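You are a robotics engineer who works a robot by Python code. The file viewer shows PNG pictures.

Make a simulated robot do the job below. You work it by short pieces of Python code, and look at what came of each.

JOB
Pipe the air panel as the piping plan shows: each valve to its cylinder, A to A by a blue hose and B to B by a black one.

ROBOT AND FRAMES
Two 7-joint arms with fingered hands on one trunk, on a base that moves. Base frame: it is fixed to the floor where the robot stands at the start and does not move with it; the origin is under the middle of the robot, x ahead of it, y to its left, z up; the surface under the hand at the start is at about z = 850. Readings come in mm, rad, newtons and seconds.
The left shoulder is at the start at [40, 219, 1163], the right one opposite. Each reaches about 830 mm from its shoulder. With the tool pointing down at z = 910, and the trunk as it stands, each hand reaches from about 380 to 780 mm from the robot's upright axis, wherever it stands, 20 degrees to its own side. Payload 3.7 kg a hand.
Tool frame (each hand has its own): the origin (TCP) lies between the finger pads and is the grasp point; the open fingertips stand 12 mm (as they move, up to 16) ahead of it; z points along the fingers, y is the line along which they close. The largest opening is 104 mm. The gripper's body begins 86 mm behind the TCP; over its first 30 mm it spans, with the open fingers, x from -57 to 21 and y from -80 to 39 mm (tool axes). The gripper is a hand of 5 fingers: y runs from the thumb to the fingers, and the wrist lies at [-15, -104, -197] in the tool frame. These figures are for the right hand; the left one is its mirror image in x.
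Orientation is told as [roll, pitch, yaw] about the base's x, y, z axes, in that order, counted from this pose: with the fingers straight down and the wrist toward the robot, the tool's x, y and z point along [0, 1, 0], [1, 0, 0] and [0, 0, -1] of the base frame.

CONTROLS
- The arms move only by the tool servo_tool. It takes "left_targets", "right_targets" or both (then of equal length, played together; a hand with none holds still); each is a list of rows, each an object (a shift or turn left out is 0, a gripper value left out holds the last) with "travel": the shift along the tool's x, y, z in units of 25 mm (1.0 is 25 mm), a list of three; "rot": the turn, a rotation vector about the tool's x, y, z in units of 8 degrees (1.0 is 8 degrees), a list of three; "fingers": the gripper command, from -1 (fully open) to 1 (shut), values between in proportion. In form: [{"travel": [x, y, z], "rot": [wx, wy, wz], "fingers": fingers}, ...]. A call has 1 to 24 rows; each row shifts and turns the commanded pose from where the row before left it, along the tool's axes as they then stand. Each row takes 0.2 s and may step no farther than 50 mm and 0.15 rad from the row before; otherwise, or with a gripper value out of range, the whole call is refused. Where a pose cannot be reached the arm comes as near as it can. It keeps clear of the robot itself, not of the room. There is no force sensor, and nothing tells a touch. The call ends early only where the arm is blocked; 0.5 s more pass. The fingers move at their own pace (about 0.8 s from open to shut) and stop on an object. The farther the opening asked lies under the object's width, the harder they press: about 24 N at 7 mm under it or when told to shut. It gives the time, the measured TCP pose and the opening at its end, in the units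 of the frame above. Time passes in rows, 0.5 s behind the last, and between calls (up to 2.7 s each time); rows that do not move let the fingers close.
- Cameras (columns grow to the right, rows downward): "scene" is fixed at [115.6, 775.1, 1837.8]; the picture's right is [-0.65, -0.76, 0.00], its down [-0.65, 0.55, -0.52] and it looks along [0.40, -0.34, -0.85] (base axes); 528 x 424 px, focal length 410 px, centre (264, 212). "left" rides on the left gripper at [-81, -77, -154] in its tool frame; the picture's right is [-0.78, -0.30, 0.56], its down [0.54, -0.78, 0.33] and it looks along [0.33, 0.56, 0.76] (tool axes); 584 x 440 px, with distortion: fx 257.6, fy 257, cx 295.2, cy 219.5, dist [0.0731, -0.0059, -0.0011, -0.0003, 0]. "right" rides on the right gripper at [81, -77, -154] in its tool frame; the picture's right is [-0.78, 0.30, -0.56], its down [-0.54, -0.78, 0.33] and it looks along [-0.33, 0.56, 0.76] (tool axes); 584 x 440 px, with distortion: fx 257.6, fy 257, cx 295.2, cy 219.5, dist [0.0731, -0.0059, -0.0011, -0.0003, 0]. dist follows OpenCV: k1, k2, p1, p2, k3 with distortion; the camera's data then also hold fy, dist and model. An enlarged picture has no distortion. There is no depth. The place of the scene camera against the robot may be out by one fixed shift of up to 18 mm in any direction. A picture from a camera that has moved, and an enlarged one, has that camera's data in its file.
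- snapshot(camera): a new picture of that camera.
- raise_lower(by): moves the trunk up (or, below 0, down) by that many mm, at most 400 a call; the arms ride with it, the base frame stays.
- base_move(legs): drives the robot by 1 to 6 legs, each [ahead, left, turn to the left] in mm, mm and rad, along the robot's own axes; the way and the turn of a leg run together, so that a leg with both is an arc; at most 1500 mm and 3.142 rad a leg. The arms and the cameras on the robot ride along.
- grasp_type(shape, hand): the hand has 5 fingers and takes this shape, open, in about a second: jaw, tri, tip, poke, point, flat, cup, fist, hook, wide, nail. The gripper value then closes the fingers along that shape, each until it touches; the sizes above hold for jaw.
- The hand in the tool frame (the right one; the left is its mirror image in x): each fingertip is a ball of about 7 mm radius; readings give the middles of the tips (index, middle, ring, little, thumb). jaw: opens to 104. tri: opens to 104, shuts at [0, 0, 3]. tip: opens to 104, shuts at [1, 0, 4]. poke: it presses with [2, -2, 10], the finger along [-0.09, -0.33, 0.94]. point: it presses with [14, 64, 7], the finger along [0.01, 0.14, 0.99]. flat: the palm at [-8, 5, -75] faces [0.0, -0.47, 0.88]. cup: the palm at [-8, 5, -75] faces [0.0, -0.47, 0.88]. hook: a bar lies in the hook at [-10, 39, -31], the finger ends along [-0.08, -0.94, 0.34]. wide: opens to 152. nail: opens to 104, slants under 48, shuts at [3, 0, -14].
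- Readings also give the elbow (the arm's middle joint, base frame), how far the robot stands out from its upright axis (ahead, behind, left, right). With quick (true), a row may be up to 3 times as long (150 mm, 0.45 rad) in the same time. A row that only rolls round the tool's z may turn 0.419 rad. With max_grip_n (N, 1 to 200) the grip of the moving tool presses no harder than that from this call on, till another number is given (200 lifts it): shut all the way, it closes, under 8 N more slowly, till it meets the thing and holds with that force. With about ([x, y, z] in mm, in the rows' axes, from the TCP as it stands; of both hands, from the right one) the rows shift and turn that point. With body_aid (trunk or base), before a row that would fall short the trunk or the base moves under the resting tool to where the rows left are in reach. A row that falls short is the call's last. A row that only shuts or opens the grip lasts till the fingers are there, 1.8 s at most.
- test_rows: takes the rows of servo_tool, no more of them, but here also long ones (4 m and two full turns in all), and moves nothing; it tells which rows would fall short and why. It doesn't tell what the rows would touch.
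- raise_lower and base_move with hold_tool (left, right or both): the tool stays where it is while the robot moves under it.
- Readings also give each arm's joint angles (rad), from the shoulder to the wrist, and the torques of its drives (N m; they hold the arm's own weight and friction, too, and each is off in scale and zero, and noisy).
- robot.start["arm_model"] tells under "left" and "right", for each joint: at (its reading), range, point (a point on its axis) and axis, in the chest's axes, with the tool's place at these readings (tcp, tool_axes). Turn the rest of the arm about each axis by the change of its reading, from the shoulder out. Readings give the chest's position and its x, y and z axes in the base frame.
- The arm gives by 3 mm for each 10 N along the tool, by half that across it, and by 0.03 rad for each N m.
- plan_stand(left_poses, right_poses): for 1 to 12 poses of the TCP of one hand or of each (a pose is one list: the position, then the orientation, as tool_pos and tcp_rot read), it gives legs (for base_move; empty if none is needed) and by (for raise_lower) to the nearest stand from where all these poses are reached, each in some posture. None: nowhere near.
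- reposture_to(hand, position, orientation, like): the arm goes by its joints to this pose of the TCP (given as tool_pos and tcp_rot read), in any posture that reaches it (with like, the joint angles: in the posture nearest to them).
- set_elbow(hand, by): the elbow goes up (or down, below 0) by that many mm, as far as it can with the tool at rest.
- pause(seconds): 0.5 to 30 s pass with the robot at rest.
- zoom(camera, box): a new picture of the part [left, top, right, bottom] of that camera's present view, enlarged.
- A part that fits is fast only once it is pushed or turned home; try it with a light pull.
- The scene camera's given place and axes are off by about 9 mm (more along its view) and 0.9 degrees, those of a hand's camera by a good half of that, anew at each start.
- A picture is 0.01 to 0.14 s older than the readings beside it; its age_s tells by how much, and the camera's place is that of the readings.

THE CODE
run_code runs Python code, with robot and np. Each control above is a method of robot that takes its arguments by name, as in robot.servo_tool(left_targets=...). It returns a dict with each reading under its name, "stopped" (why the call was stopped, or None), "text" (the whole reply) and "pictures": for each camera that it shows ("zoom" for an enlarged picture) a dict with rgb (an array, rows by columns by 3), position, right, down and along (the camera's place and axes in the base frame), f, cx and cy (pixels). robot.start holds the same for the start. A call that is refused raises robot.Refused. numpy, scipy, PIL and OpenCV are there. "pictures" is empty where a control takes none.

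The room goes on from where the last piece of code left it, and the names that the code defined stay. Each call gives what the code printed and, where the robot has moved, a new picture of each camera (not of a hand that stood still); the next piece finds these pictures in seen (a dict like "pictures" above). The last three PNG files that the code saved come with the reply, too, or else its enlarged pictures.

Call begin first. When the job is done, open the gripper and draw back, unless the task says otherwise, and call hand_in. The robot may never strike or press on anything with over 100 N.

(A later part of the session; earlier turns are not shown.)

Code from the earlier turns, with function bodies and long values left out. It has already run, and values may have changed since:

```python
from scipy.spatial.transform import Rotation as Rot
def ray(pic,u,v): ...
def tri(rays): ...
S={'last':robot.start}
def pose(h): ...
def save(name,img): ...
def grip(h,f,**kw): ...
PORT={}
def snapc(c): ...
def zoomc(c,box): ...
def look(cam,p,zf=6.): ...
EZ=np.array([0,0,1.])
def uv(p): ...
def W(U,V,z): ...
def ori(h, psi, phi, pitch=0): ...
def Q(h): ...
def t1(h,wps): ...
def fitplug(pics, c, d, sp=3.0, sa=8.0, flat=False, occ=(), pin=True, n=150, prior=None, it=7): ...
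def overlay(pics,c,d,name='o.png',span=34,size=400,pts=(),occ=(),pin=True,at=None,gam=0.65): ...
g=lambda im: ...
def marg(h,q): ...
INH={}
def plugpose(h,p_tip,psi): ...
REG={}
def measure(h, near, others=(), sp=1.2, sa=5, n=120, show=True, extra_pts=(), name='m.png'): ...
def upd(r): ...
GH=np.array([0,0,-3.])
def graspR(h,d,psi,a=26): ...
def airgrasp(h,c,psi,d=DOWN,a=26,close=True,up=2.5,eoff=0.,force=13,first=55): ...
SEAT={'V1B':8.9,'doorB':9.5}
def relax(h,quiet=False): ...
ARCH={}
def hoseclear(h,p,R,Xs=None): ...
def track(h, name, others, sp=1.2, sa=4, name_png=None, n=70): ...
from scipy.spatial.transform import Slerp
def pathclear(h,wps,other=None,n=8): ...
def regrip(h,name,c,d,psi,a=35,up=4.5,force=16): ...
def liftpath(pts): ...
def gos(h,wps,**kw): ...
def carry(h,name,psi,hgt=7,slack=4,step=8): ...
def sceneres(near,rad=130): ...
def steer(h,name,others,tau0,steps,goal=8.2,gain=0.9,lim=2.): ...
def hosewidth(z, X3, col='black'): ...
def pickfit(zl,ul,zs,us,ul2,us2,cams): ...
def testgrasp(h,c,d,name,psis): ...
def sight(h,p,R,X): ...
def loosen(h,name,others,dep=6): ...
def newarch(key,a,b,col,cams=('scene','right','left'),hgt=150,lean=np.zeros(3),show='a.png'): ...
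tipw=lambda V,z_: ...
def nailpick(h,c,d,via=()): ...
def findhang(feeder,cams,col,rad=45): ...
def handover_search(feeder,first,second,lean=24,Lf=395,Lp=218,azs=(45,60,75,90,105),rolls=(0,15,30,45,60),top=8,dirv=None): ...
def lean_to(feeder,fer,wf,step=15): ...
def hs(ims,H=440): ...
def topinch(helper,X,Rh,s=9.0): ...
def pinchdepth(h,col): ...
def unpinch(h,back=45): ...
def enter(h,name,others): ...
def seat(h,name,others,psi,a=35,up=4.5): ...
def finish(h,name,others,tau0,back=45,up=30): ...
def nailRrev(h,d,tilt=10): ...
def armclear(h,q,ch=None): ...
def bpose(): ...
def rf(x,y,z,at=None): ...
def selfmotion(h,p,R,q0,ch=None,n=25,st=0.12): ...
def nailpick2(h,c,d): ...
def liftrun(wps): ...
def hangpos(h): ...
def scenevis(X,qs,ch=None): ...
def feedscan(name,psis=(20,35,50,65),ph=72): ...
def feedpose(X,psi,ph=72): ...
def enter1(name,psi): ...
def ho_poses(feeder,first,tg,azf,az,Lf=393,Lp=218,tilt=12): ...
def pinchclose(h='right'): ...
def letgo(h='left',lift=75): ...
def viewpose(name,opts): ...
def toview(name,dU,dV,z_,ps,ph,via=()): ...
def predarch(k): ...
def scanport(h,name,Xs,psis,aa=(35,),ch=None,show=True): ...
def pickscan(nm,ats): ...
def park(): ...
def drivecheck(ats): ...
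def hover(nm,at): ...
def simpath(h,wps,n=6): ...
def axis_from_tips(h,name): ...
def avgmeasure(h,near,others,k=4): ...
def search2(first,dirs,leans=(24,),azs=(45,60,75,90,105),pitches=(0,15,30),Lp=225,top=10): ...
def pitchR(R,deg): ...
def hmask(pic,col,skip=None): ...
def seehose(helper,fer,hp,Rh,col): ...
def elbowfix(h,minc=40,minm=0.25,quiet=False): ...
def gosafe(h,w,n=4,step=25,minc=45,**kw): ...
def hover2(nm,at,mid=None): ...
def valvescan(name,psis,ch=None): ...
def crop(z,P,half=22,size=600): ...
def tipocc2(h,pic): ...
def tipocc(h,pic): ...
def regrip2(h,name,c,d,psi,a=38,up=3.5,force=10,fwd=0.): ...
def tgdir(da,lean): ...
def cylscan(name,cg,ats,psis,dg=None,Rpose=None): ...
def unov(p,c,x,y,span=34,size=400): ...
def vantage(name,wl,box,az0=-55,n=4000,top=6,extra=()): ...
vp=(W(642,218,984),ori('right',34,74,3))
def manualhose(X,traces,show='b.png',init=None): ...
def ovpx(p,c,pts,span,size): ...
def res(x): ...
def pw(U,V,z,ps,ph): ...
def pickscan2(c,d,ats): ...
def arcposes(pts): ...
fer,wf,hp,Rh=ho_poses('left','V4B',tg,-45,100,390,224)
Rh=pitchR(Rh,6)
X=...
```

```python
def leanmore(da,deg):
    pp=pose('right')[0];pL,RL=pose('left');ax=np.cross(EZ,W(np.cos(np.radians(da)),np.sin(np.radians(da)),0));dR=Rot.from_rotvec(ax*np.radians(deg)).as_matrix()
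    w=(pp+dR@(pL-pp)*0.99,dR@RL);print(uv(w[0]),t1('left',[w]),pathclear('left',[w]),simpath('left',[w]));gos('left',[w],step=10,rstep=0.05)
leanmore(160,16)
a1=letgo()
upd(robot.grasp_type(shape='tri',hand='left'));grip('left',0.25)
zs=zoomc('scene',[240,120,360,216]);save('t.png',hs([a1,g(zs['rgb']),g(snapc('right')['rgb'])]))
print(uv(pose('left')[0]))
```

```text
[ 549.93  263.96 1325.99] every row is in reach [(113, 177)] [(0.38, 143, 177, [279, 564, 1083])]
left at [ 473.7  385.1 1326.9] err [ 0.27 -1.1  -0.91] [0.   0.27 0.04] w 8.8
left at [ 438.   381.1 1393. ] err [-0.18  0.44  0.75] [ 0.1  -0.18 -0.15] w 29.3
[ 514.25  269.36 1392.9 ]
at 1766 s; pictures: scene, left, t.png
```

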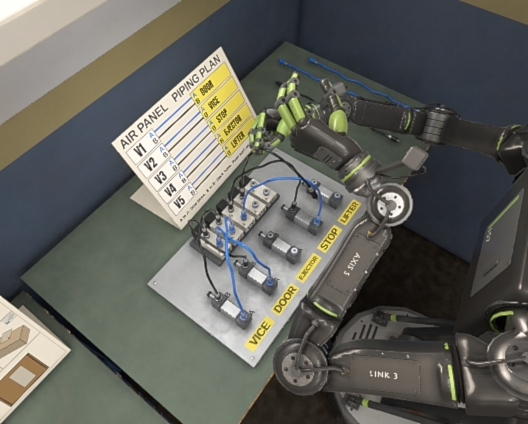

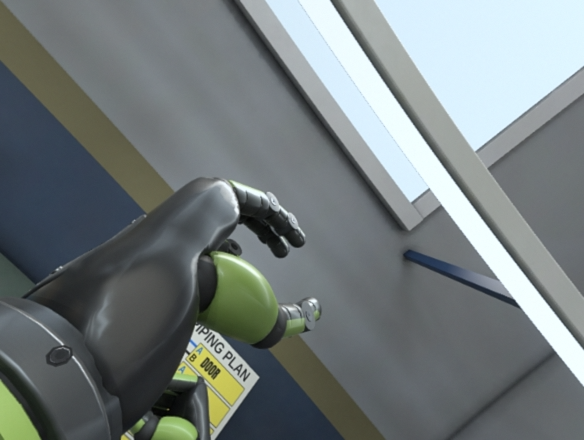

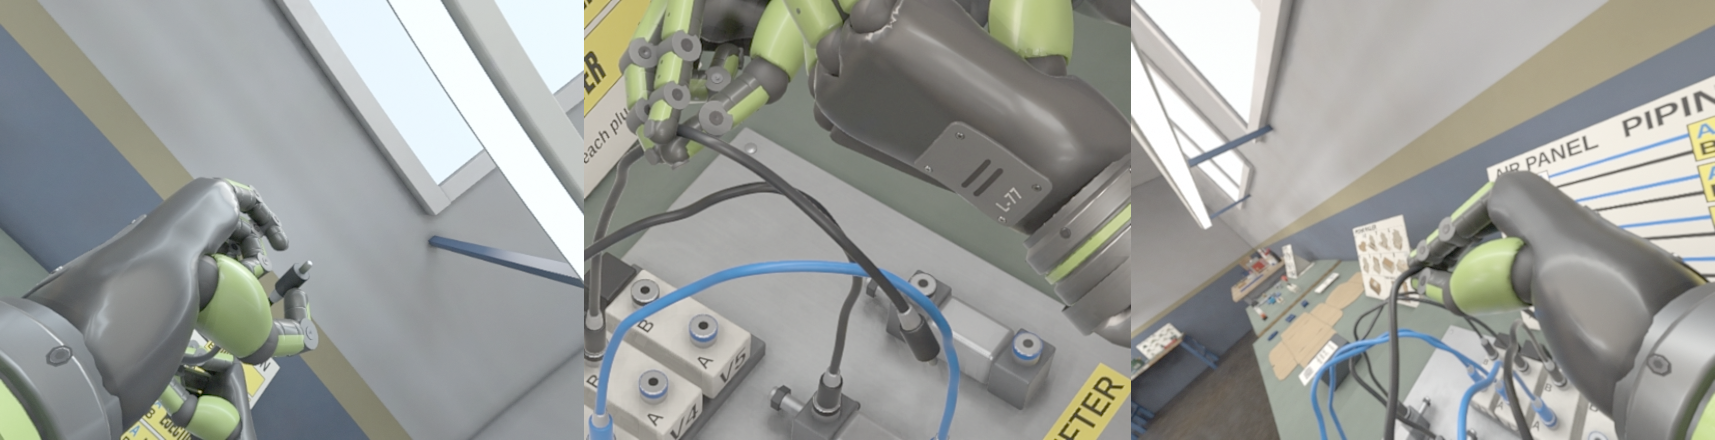

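```python
pR,RR=pose('right');pp=pR+RR@GH
R_=Rot.from_euler('z',np.radians(-8)).as_matrix()@RR;w=(pp+W(0,8,0)-R_@GH,R_);print(pathclear('right',[w]),np.linalg.norm(pp+W(0,8,0)-fer));gos('right',[w],step=5,rstep=0.03);upd(robot.pause(seconds=3))
cg=W(480,285,1088);psi=45
zs=look('scene',cg,6)
Rg=graspR('left',W(-0.6,0.1,-0.79)/np.linalg.norm([0.6,0.1,0.79]),psi,44);e=Rg@np.array([-np.cos(np.radians(44)),0,np.sin(np.radians(44))])
pL,RL=pose('left');Rm=Slerp([0,1],Rot.from_matrix([RL,Rg]))(0.5).as_matrix()
wps=[(W(465,345,1350),Rm),(W(430,345,1250),Rg),(W(410,325,1125),Rg)]
print(t1('left',wps),pathclear('left',wps))
gos('left',wps[:2],step=25);relax('left');gos('left',wps[2:],step=20)
zl=look('left',cg,3);save('t.png',hs([g(zl['rgb']),g(zs['rgb'])]))
```

```text
[(146, 36)] 230.7256442485348
right at [ 538.8  416.2 1164. ] err [-0.76 -1.   -0.6 ] [-0.    0.    0.19] w 0.0
every row is in reach [(145, 236), (169, 179), (125, 109)]
left at [ 339.2  436.1 1248.2] err [-0.66 -1.    1.8 ] [0.11 0.29 0.4 ] w 37.8
left relax [ 1.98  0.53 -1.27  1.8   1.7  -1.94  2.1 ] -> [ 2.4   0.54 -1.79  1.79  1.96 -1.57  1.99] aim [ 2.38  0.55 -1.79  1.81  1.95 -1.57  2.  ] dz 81
left at [ 323.6  410.8 1125.9] err [ 0.11  0.22 -0.9 ] [-0.11  0.1   0.1 ] w 37.8
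at 1778 s; pictures: scene, right, left, t.png
```

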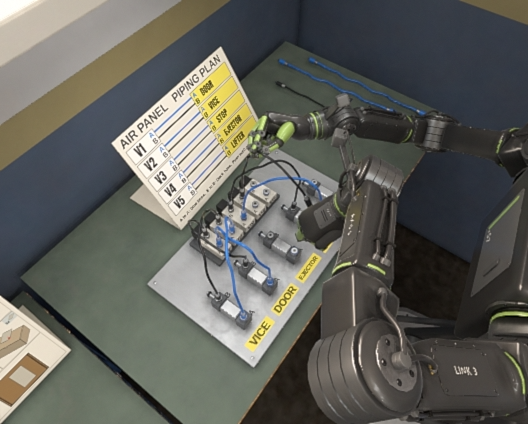

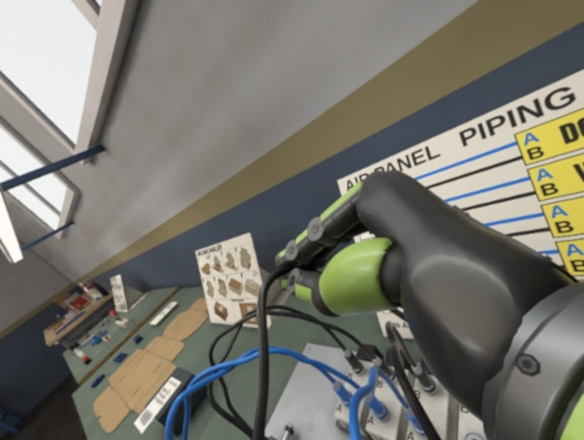

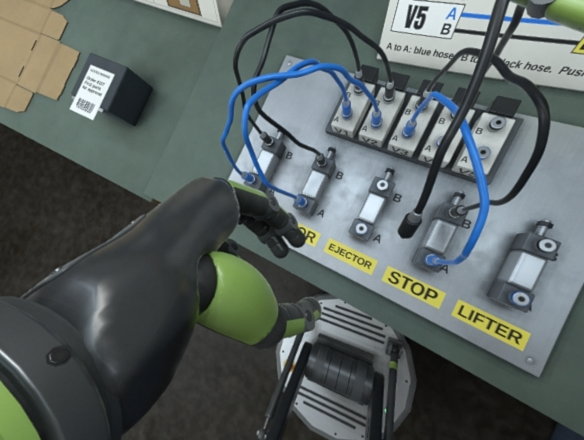

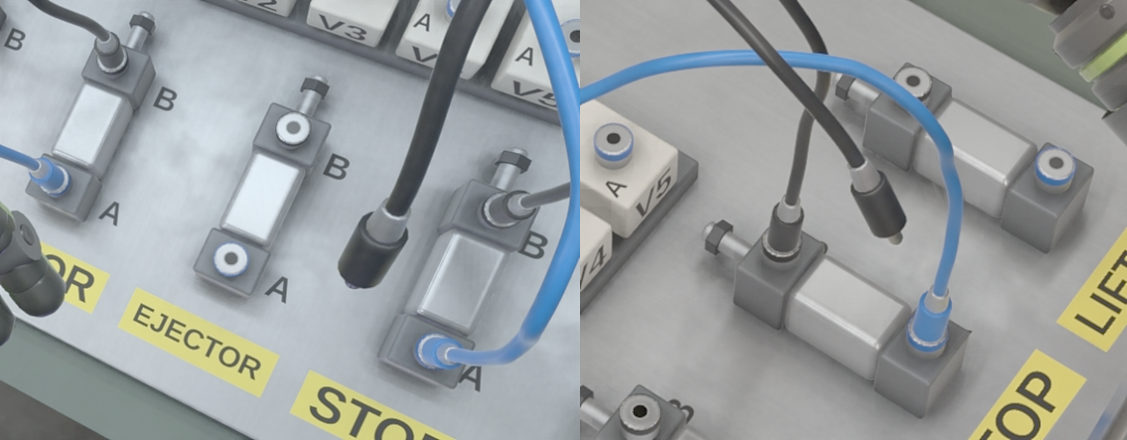

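```python
k=443/440;k2=424/440
cn,e=tri([ray(zl,373*k,248*k),ray(zs,(878-580)*k2,205*k2)]);fn,e2=tri([ray(zl,395*k,208*k),ray(zs,(859-580)*k2,166*k2)]);dn=(cn-fn)/np.linalg.norm(cn-fn);print(uv(cn),np.round(e,1),uv(dn))
z2=look('left',cn,6);c,d,s=fitplug([z2,zs],cn,dn,sp=1.5,sa=8);print(uv(c),uv(d),s);overlay([z2,zs],c,d,name='f.png')
testgrasp('left',c,d,'ejB',(45,))
```

```text
[ 484.3   262.14 1067.51] [0.4 0.4] [-0.46 -0.05 -0.89]
[ 483.76  262.6  1069.29] [-0.48 -0.04 -0.88] [0.53, 0.53]
45 every row is in reach [(115, 75), (73, 32), (46, 25)] [np.float64(0.51), np.float64(0.56)]
at 1778 s; pictures: scene, f.png
```

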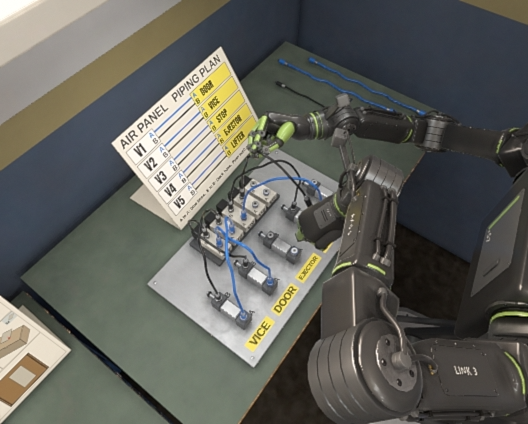

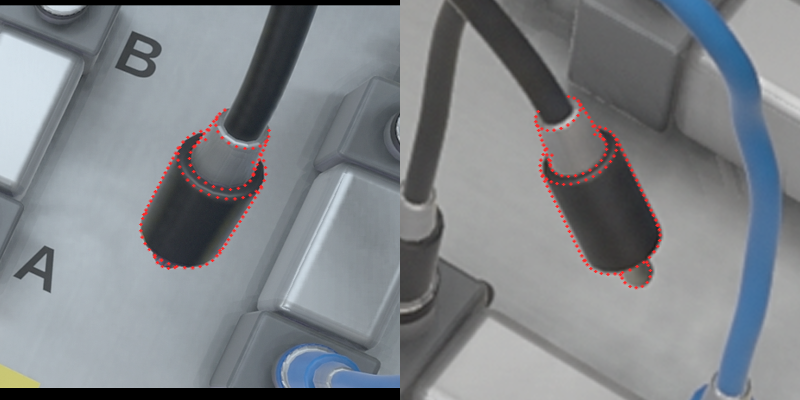

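```python
r=airgrasp('left',c,psi,d,a=44,eoff=0.5,up=2.5,force=10,first=45);print(r is not None,S['last']['left_grip_width'],INH['left']);r=None
```

```text
left at [ 374.2  393.7 1086.8] err [ 0.01  0.21 -0.22] [-0.08 -0.36 -0.15] w 37.8
[ 484.44  262.6  1064.48] [-0.5  -0.03 -0.86] [0.57]
[ 483.83  262.73 1064.97] [-0.49 -0.04 -0.87] [0.56]
off e,y,d [-0.5 -0.1 -0.7] [0.55]
[[-9.7, 7.5, 4.9], [7.7, 12.5, 3.3], [25.0, -4.9, -64.1], [37.1, -6.7, -70.7], [-0.3, -10.6, 2.8]]
left in hand [3.61 1.18 4.81] [ 0.66 -0.02  0.75] a=41.6 [0.48] w 8.2
True 8.2 (array([3.61, 1.18, 4.81]), array([ 0.66, -0.02,  0.75]))
at 1785 s; pictures: scene, left, o.png, ih_left.png
```

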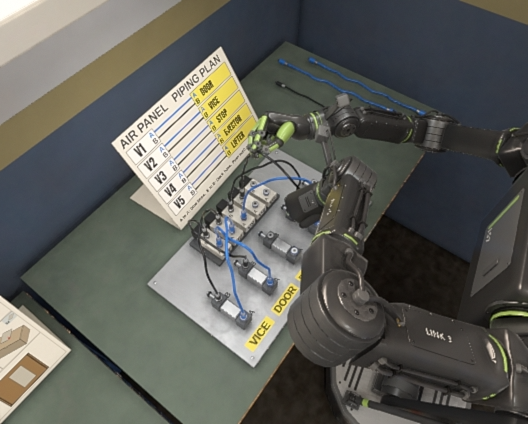

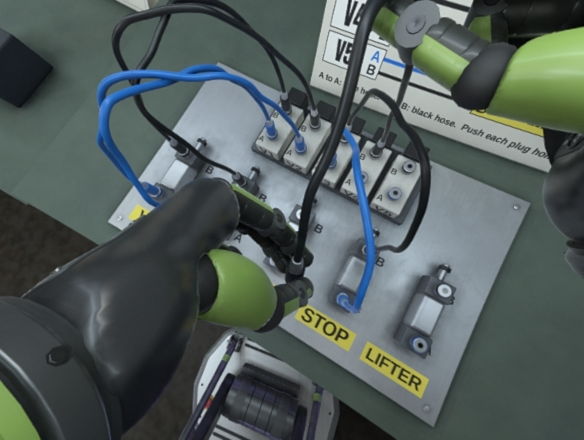

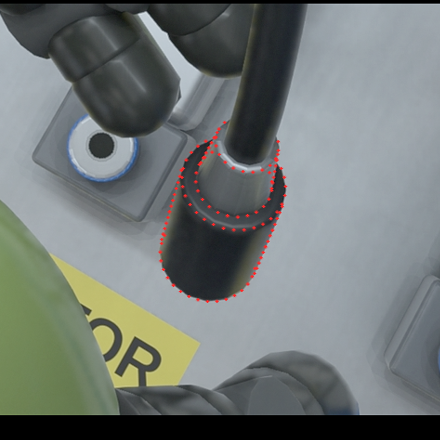

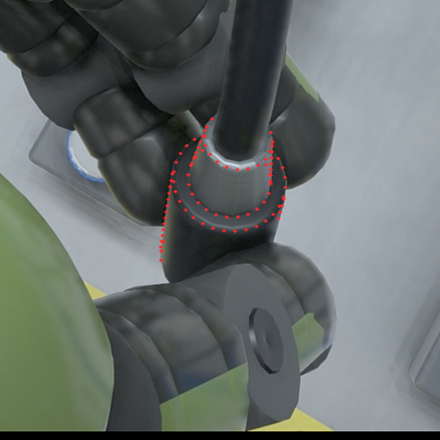

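```python
def unpinch2(h='right',left_to=None,back=50):
    ims=[];grip(h,0.2,max_grip_n=8)
    if left_to is not None:gos('left',[left_to],step=10,rstep=0.05,quiet=True)
    ims.append(g(look(h,pose(h)[0],2.5)['rgb']))
    for dz,b in((-6,22),(-4,back-22)):
        pR,RR=pose(h);w1=(pR-RR[:,2]*b-RR[:,1]*4+[0,0,dz],RR);print(pathclear(h,[w1]));gos(h,[w1],step=8,quiet=True);ims.append(g(look(h,pose(h)[0],2.5)['rgb']))
    ims.append(g(look('scene',pose(h)[0]+pose(h)[1][:,2]*30,6)['rgb']));save('t.png',hs(ims));print(S['last']['left_grip_width'])
pL,RL=pose('left');unpinch2('right',(W(500,298,1072),RL))
```

```text
[(83, 36)]
[(94, 38)]
7.9
at 1790 s; pictures: scene, right, left, t.png
```

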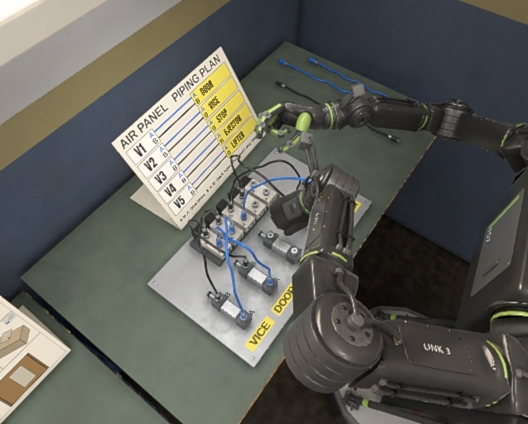

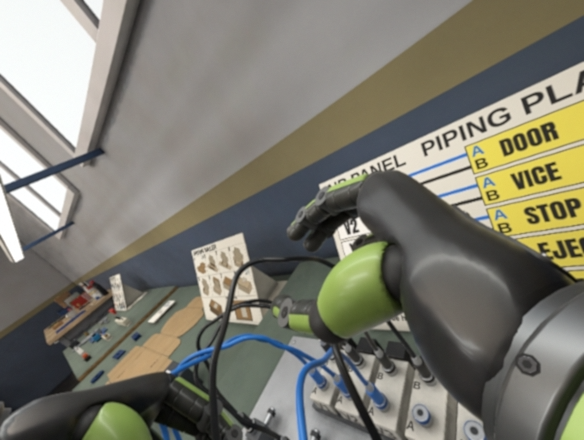

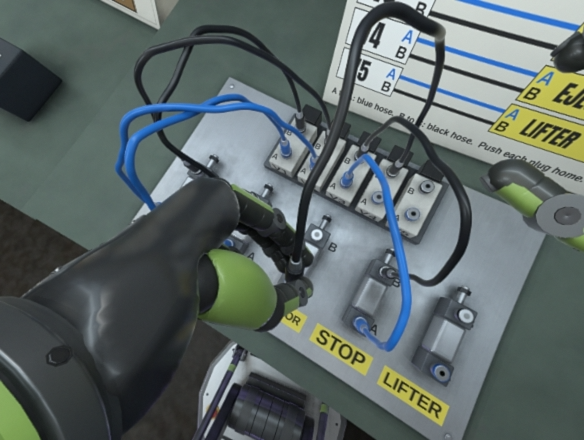

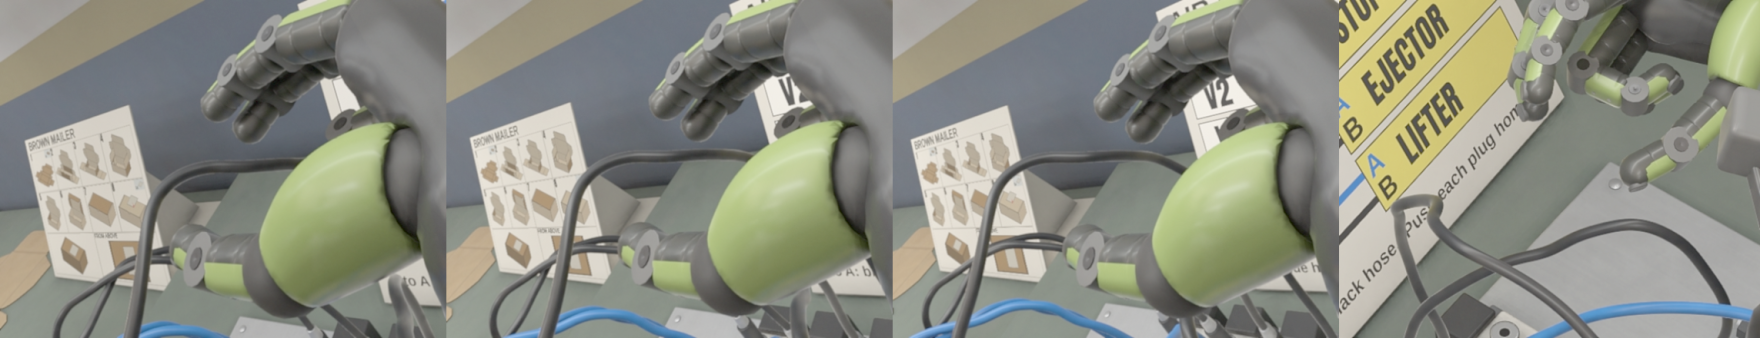

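```python
def lowerleft(wl,steps=(12,10,8)):
    for w,st in zip(wl,steps):
        gos('left',[w],step=st,rstep=0.06,quiet=True);wd=S['last']['left_grip_width']
        if wd<3:raise RuntimeError('grip %.1f'%wd)
        if marg('left',Q('left'))<0.3:relax('left',quiet=True)
        print(uv(pose('left')[0]).round(),S['last']['left_grip_width'],round(marg('left',Q('left')),2),armclear('left',Q('left')))
pR,RR=pose('right');wr=[(W(650,175,1170),RR),(W(665,165,1080),vp[1]),(W(655,185,1000),vp[1]),vp]
print(t1('right',wr),pathclear('right',wr));gos('right',wr[:2],step=20);grip('right',0.4)
w=plugpose('left',PORT['ejB']+[0,0,8],psi)
pL,RL=pose('left');Rm=Slerp([0,1],Rot.from_matrix([RL,w[1]]))(0.7).as_matrix()
wl=[(W(520,302,1015),Rm),(w[0]+W(-8,0,30),w[1]),w];print(t1('left',wl),pathclear('left',wl))
lowerleft(wl)
print(pathclear('right',wr[2:]));gos('right',wr[2:],step=15)
c,d,p,R=measure('left',PORT['ejB'],['right']);print(S['last']['left_fingertips'])
```

```text
every row is in reach [(108, 43), (164, 70), (172, 72), (153, 63)]
right at [ 608.8  314.1 1080.7] err [ 0.    0.24 -0.7 ] [ 0.13  0.   -0.01] w 41.0
every row is in reach [(176, 39), (177, 26), (184, 22)]
[ 520.  302. 1014.] 7.9 0.44 ([205, 129], [283, 608, 1162])
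[546. 307. 969.] 6.7 0.52 ([198, 99], [273, 605, 1126])
[553. 308. 938.] 6.7 0.52 ([194, 83], [270, 601, 1114])
[(139, 71), (103, 63)]
right at [576.1 360.7 983.8] err [-1.93 -0.12  0.2 ] [ 0.13  0.   -0.01] w 31.9
 reg left [-0.3   0.42  1.44] ['pejB', 'v3A', 'v4A', 'pejA', 'v2A', 'V4A'] res 0.8
 reg right [ 0.42 -1.   -1.06] ['ejB', 'pejB', 'ejA', 'pdoorB', 'V4A', 'pdoorA'] res 1.0
left in hand [3.15 0.3  1.11] [ 0.52 -0.01  0.86] [0.43, 0.4] w 6.7 | tip-port [ 0.56  0.33 11.84] tilt [ 7.9 -7. ]
[[-8.8, 6.9, 3.4], [8.7, 11.9, 3.0], [24.8, -3.9, -65.1], [37.1, -6.7, -70.7], [-0.2, -10.5, 3.5]]
at 1804 s; pictures: scene, right, left, m.png
```

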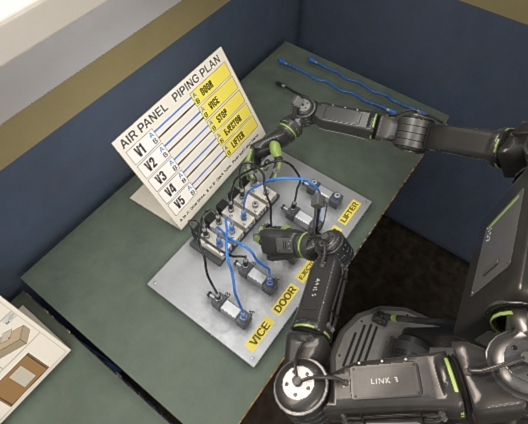

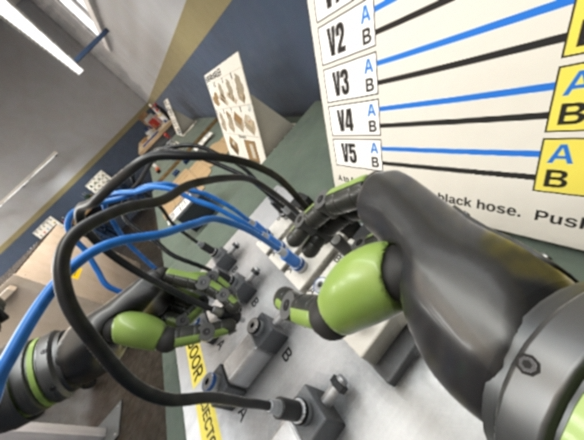

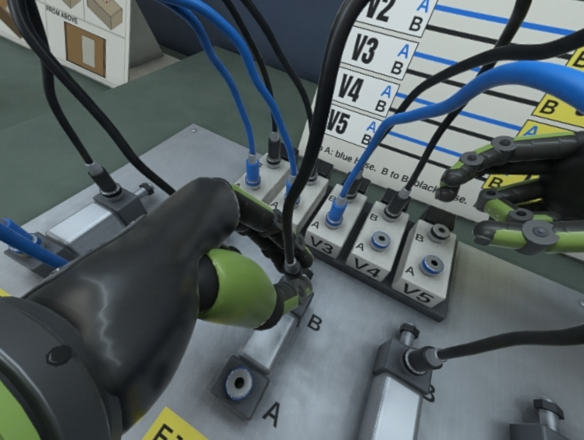

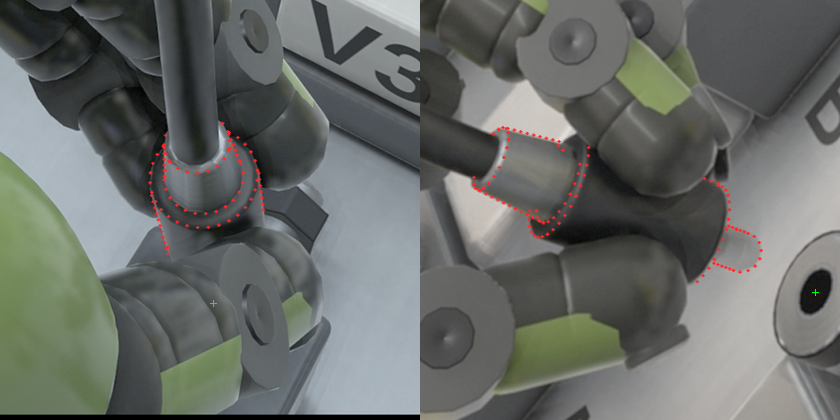

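```python
w=plugpose('left',PORT['ejB']+[0,0,0],psi);print(hoseclear('left',*w),simpath('left',[w]))
w2=plugpose('left',PORT['ejB']+[0,0,-9],psi);print(hoseclear('left',*w2))
if hoseclear('left',*w2).min()>8:t=enter('left','ejB',['right'])
```

```text
[69 61 32 42 29 78 66 49 69 76 20 56] [(0.54, 76, 201, [290, 581, 1126])]
[71 63 31 40 27 77 66 47 67 75 14 54]
 reg left [-0.29  0.36  1.45] ['pejB', 'v3A', 'v4A', 'pejA', 'v2A', 'V4A'] res 1.1
 reg right [ 0.42 -1.01 -1.06] ['ejB', 'pejB', 'ejA', 'pdoorB', 'V4A', 'pdoorA'] res 1.0
left in hand [3.12 0.3  1.08] [ 0.51 -0.    0.86] [0.43, 0.4] w 6.7 | tip-port [ 0.61  0.22 11.9 ] tilt [ 8.1 -7.2]
 reg left [-0.28  1.42  0.12] ['pejB', 'v3A', 'v4A', 'pejA', 'v2A', 'V4A'] res 0.4
 reg right [ 0.3  -0.94 -1.15] ['pejB', 'ejA', 'pdoorB', 'V4A', 'pdoorA', 'ldoor1'] res 0.9
left in hand [3.47 1.06 0.81] [ 0.32 -0.07  0.94] [0.42, 0.33] w 8.0 | tip-port [ 2.6  -4.19  3.76] tilt [  5.5 -10.8]
 reg left [0.61 1.57 0.23] ['pejB', 'v3A', 'pejA', 'v2A', 'pdoorA', 'V5A'] res 0.3
 reg right [ 0.29 -0.96 -1.09] ['pejB', 'ejA', 'pdoorB', 'V4A', 'v4B', 'ldoor1'] res 0.9
left in hand [3.69 0.79 0.5 ] [ 0.23 -0.01  0.97] [0.48, 0.34] w 5.5 | tip-port [ 1.5  -0.55  3.56] tilt [ 6.7 -1.8]
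 centred [ 0.51 -0.18  1.28] 2
cmd -4.7 [ 0.44 -0.25 -2.99] [13.34, 0.52, 4.22, 0.52] 6.0
first step: not clearly in
at 1812 s; pictures: scene, left, m.png, _s.png, t.png
```

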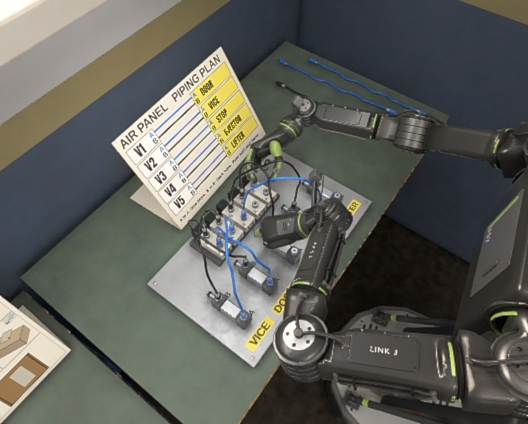

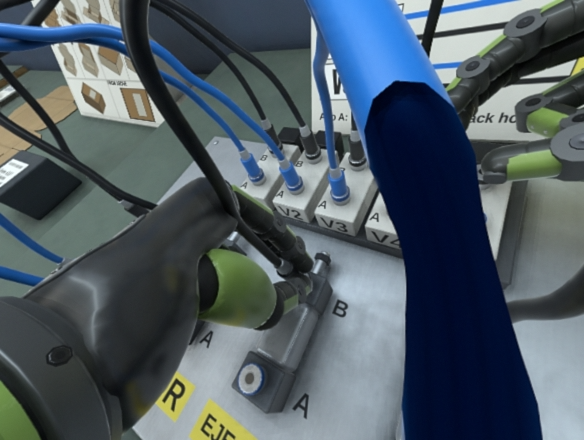

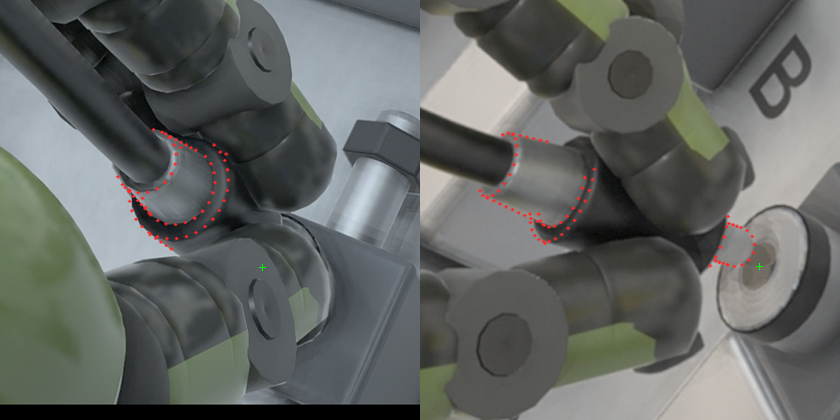

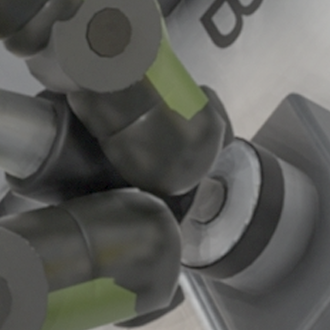

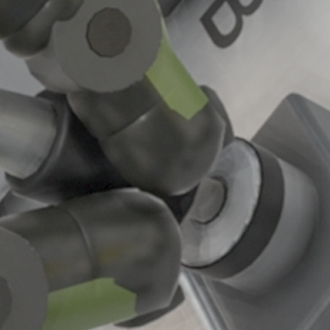

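```python
print(hoseclear('left',*pose('left')))
dep=steer('left','ejB',['right'],S['tau0'],(2,2,2),goal=4.5,gain=0.8,lim=1.5);print(INH['left'],S['last']['left_fingertips'])
```

```text
[72 62 40 54 42 71 55 64 46 47 -7 22]
[ 1.2 -0.8] 2 defl 3.3 depth 3.8 tilt [ 4.2 -3. ] a 14 mid 12.8 [0.48, 0.18] 6.1 F [ 3. -2. -3.]
[ 1.2 -0.8] 2 defl 2.6 depth 4.5 tilt [ 0.8 -0.8] a 18 mid 11.5 [0.46, 0.2] 6.4 F [ 2. -3. -4.]
(array([ 4.57,  1.1 , -0.58]), array([ 0.31, -0.07,  0.95])) [[-7.4, 3.9, 3.3], [9.4, 11.5, 3.3], [24.8, -3.9, -65.1], [37.1, -5.4, -70.4], [0.0, -8.7, 1.9]]
at 1814 s; pictures: scene, m.png
```

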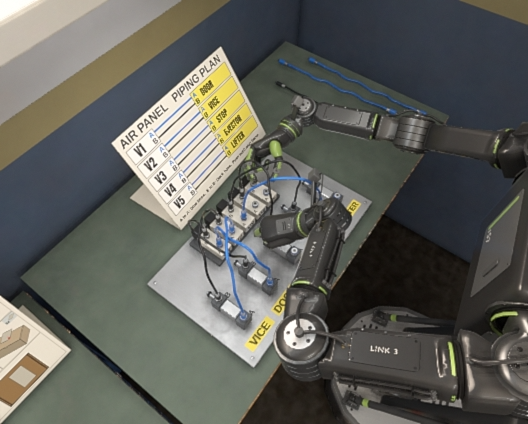

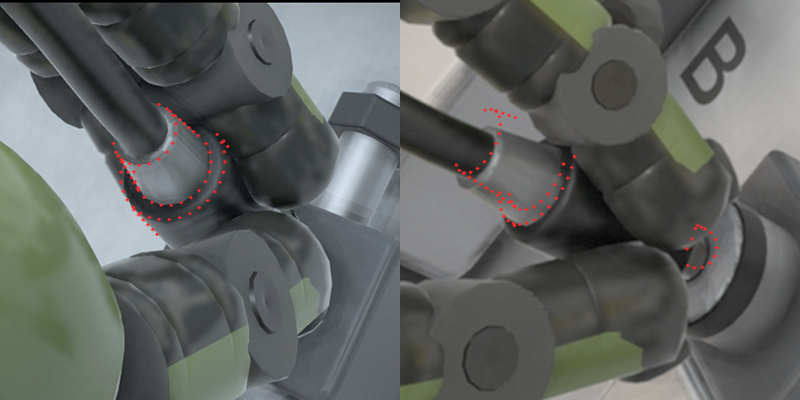

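```python
S['regt_right']=None
for i in range(2):
    c,d,p,R,s=track('left','ejB',['right'],sp=1.8,sa=8,n=160,name_png='m.png');print(uv(c+20.5*d-PORT['ejB']),np.degrees(uv(d)[:2]).round(1),s,REG['right'])
```

```text
[-0.06  0.26 -4.11] [ 0.9 -0.3] [0.44, 0.31] [1.05 0.18 0.2 ]
[-0.05  0.32 -4.1 ] [ 0.9 -0.2] [0.44, 0.32] [1.04 0.19 0.19]
at 1814 s; pictures: m.png
```

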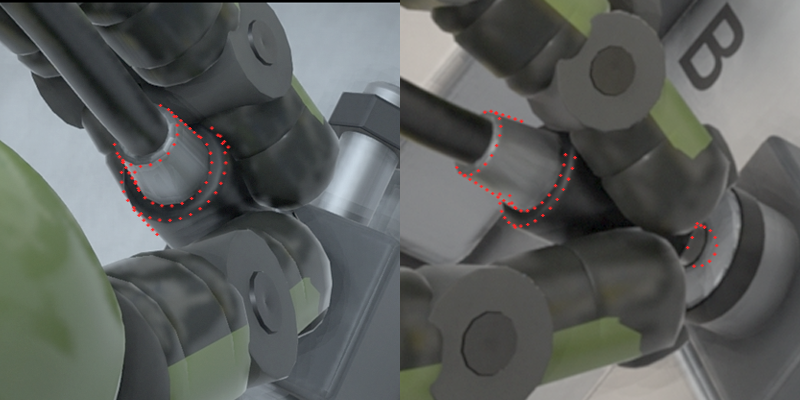

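```python
h='left';name='ejB'
dep=steer(h,name,['right'],S['tau0'],(2.5,),goal=4.5,gain=0.8,lim=1.5)
c,d=loosen(h,name,['right'],4.5);dep=-(c+20.5*d-PORT[name])[2]
if dep>3 and abs(d[2])>np.cos(np.radians(10)):
    regrip(h,name,c,d,psi,a=36,up=4.5,force=16);print(hoseclear('left',*pose('left')))
    dep=steer(h,name,['right'],S['tau0'],(3.5,3.5,3,2.5,2.5,2,2),gain=0.6,lim=1.3,goal=8.0)
```

```text
[ 0. -0.] 2.5 defl 2.9 depth 4.9 tilt [ 1.6 -0.9] a 17 mid 9.6 [0.48, 0.32] 6.4 F [ 0. -3. -5.]
ejB depth 4.3 tilt [ 4.  -0.5] [0.48, 0.4]
off [ 0.5 -1.1 -0.4]
off [-0.  -0.   0.6]
index [10.4  1.7 25.5] r 10.6
middle [ 0.8 13.1 15.2] r 13.1
ring [-46.9  40.5  62.2] r 62.0
little [-57.5  49.2  60.1] r 75.7
thumb [-9.6 -5.8 20.6] r 11.3
[73 60 29 35 23 82 71 40 61 87 35 72]
[ 0.6 -0.2] 3.5 defl 3.4 depth 4.1 tilt [ 1.9 -1.5] a 34 mid 14.3 [0.37, 0.33] 5.5 F [-0. -1. -5.]
[ 0. -0.] 3.5 defl 6.2 depth 4.5 tilt [ 1.5 -0.7] a 34 mid 13.2 [0.37, 0.33] 6.0 F [  4.  -4. -10.]
[ 0. -0.] 3 defl 7.9 depth 4.7 tilt [ 1.6 -1. ] a 34 mid 13.9 [0.38, 0.32] 6.4 F [  2.  -1. -12.]
[ 0. -0.] 2.5 defl 6.5 depth 9.0 tilt [ 2.1 -1.5] a 34 mid 9.4 [0.38, 0.3] 6.4 F [  7.  -4. -12.]
at 1825 s; pictures: scene, left, d.png, m.png
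```

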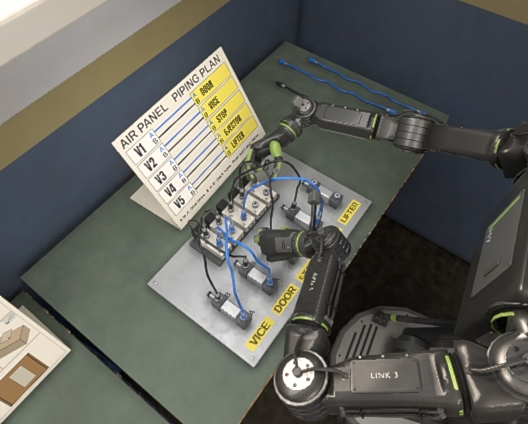

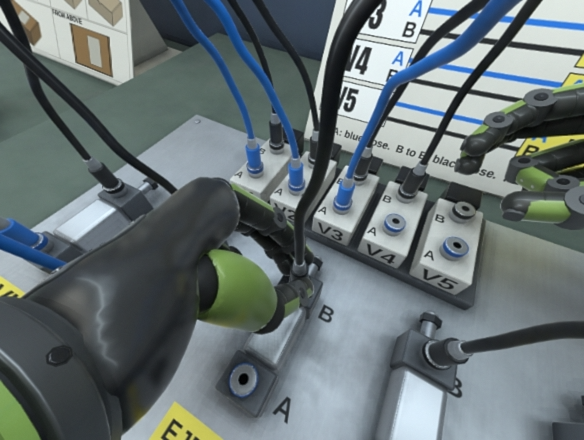

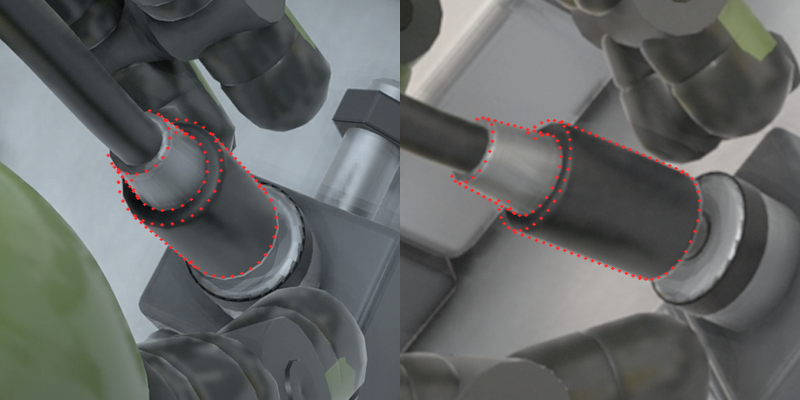

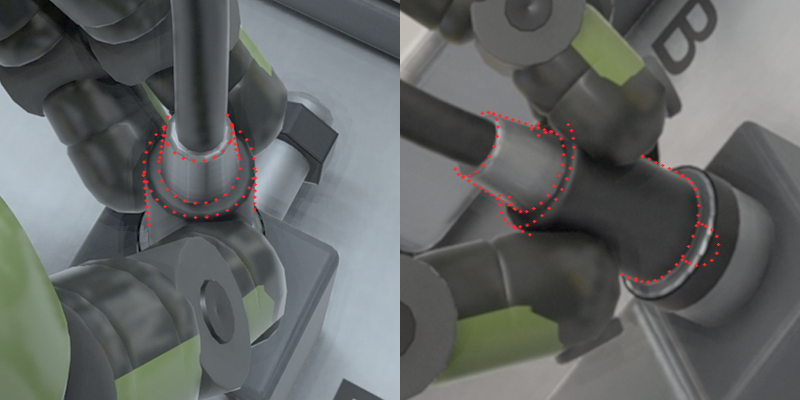

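```python
finish(h,name,['right'],S['tau0'],back=40,up=22)
print(SEAT[name],hoseclear('left',*pose('left')))
S['mask']=list(ARCH);newarch('4B','V4B','ejB','black',hgt=175);S['mask']=()
```

```text
(0, 0, 2.5) defl 8.9 depth 9.4 tilt [0.5 0.2] a 36 c [ 0.8 -0.7  5.8] [0.36, 0.3] 6.4 F [  2.  -1. -12.]
(0, 0, 2) defl 10.6 depth 9.4 tilt [0.5 0.1] a 36 c [ 0.7 -0.7  5.7] [0.36, 0.3] 6.5 F [  4.  -2. -17.]
(0, 0, np.float64(-16.100000000000023)) defl -3.5 depth 9.2 tilt [ 1.5 -1.2] a 33 c [ 1.7 -0.5  7.7] [0.37, 0.25] 5.6 F [ 1. -4.  8.]
ejB depth 9.3 tilt [1.4 0.7] [0.46, 0.39]
9.3 [ 66  41  13  24  -6  77  72  22  59  96  77 112]
[[686, 257, 944], [688, 256, 970], [689, 256, 995], [689, 252, 1021], [681, 251, 1045], [674, 258, 1069], [663, 264, 1093], [647, 273, 1110], [623, 282, 1116], [600, 293, 1110], [584, 301, 1089], [574, 305, 1063], [568, 308, 1037], [561, 306, 1011], [556, 305, 986], [554, 306, 961], [554, 307, 936]]
at 1833 s; pictures: scene, left, m.png, d.png, a.png
```

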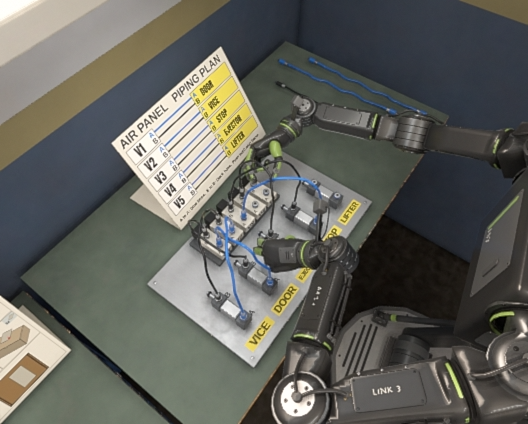

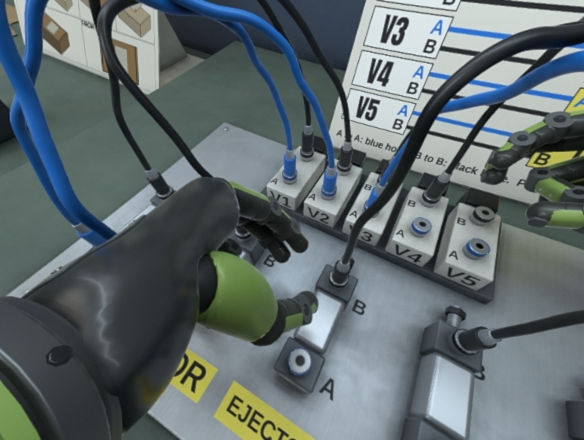

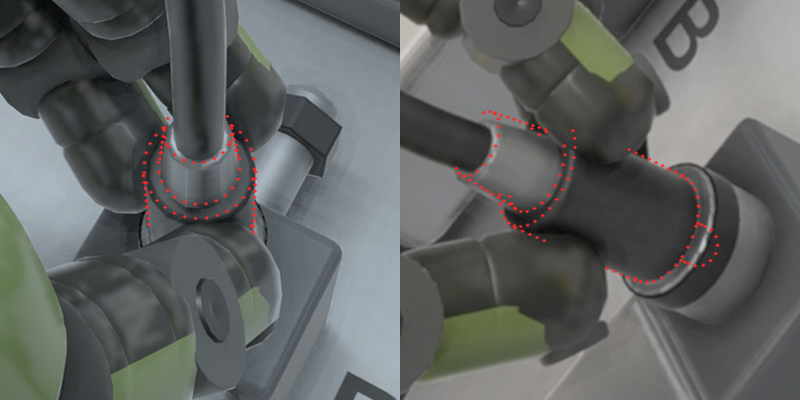

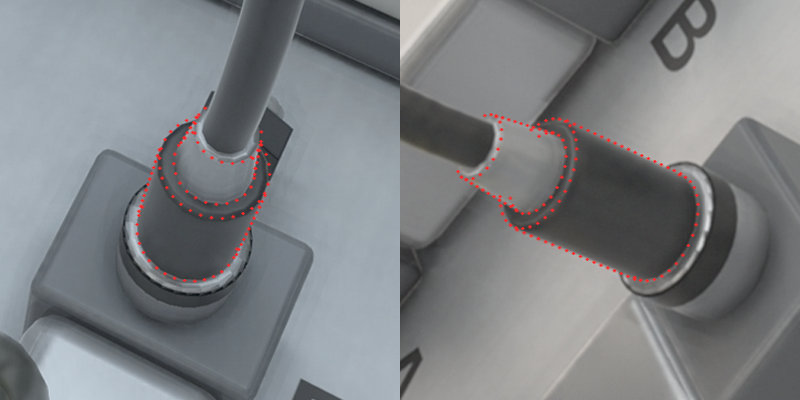

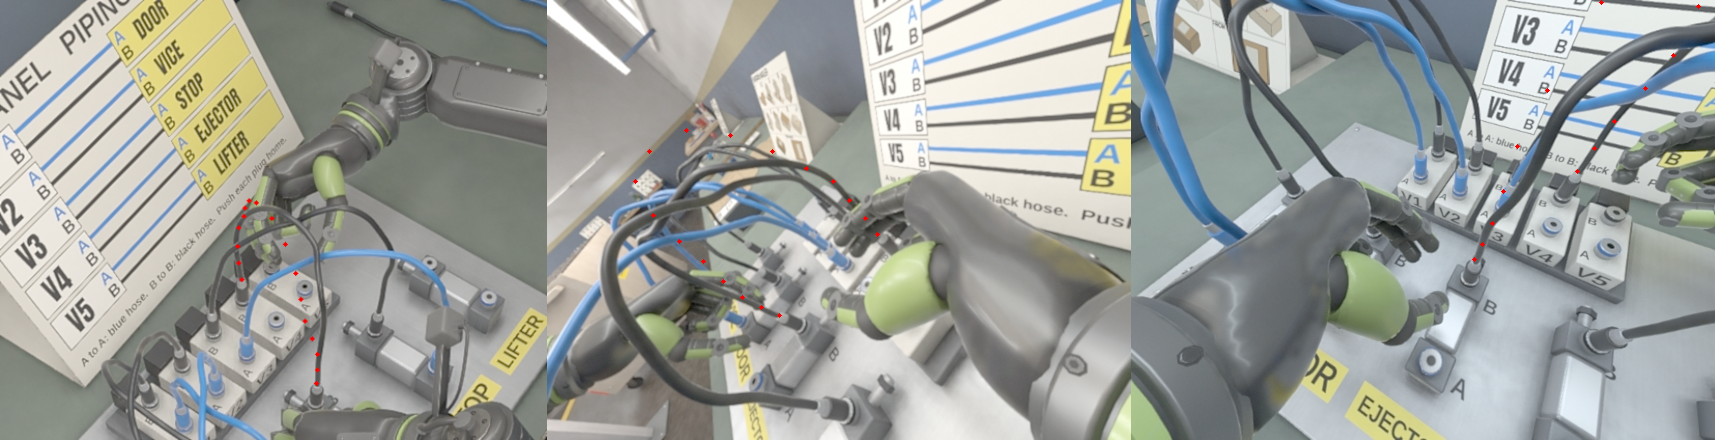

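```python
pL,RL=pose('left');print(uv(pL))
wl=[(pL+W(-25,-18,5),RL),(pL+W(-70,-28,30),RL),(pL+W(-115,-25,90),RL),(W(400,320,1130),RL)];print(t1('left',wl),pathclear('left',wl),simpath('left',wl))
wr=[(W(655,185,1000),vp[1]),(W(650,120,1060),vp[1]),(W(600,60,1120),ori('right',15,70))];print(t1('right',wr),pathclear('right',wr))
```

```text
[523.35 334.01 944.2 ]
left hand would fall short: row 4 (row 4: joint 4 at its end (1 is at the shoulder); short by 70.0 mm and 0.0 rad; the last pose is in reach with the trunk moved by -50.0 mm; with body_aid the robot looks for a place from which th [(139, -6), (146, 15), (177, 48), (225, 85)] [(0.4, 100, 241, [265, 616, 1125]), (0.22, 127, 234, [267, 615, 1128]), (-1.0, 166, 232, [278, 609, 1145]), (-1.0, 192, 236, [288, 613, 1227])]
every row is in reach [(139, 28), (175, 57), (227, 104)]
at 1833 s; pictures: scene
```

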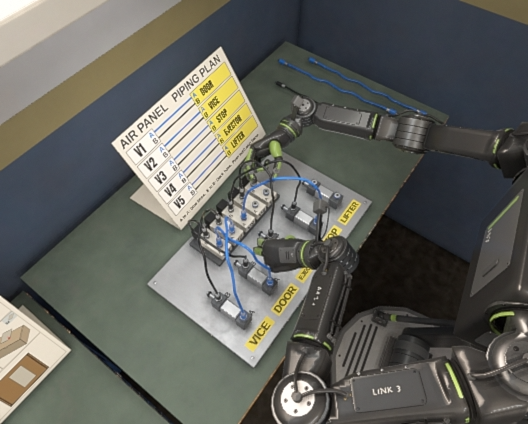

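```python
wl=[(pL+W(-25,-18,5),RL),(pL+W(-65,-26,30),RL),(W(450,310,1060),ori('left',30,36)),(W(450,310,1160),ori('left',15,36))];print(t1('left',wl),pathclear('left',wl),simpath('left',wl))
gos('left',wl,step=15);gos('right',wr,step=20)
P4=W(615,270,1030);S['views']=[look('scene',P4,3.5),look('right',P4,1.5),look('left',P4,1.5)];save('b.png',hs([g(v['rgb']) for v in S['views']]))
```

```text
every row is in reach [(139, -6), (146, 15), (174, 44), (195, 61)] [(0.4, 100, 241, [265, 616, 1125]), (0.24, 127, 237, [266, 616, 1129]), (0.13, 161, 241, [244, 657, 1189]), (0.14, 199, 273, [222, 676, 1244])]
left at [ 364.9  407.1 1159.9] err [ 1.2  -1.42  0.1 ] [0.31 0.23 0.07] w 28.4
right at [ 569.4  196.8 1122.1] err [ 0.45  0.35 -2.1 ] [-0.15  0.25  0.3 ] w 31.9
at 1841 s; pictures: scene, right, left, b.png
```

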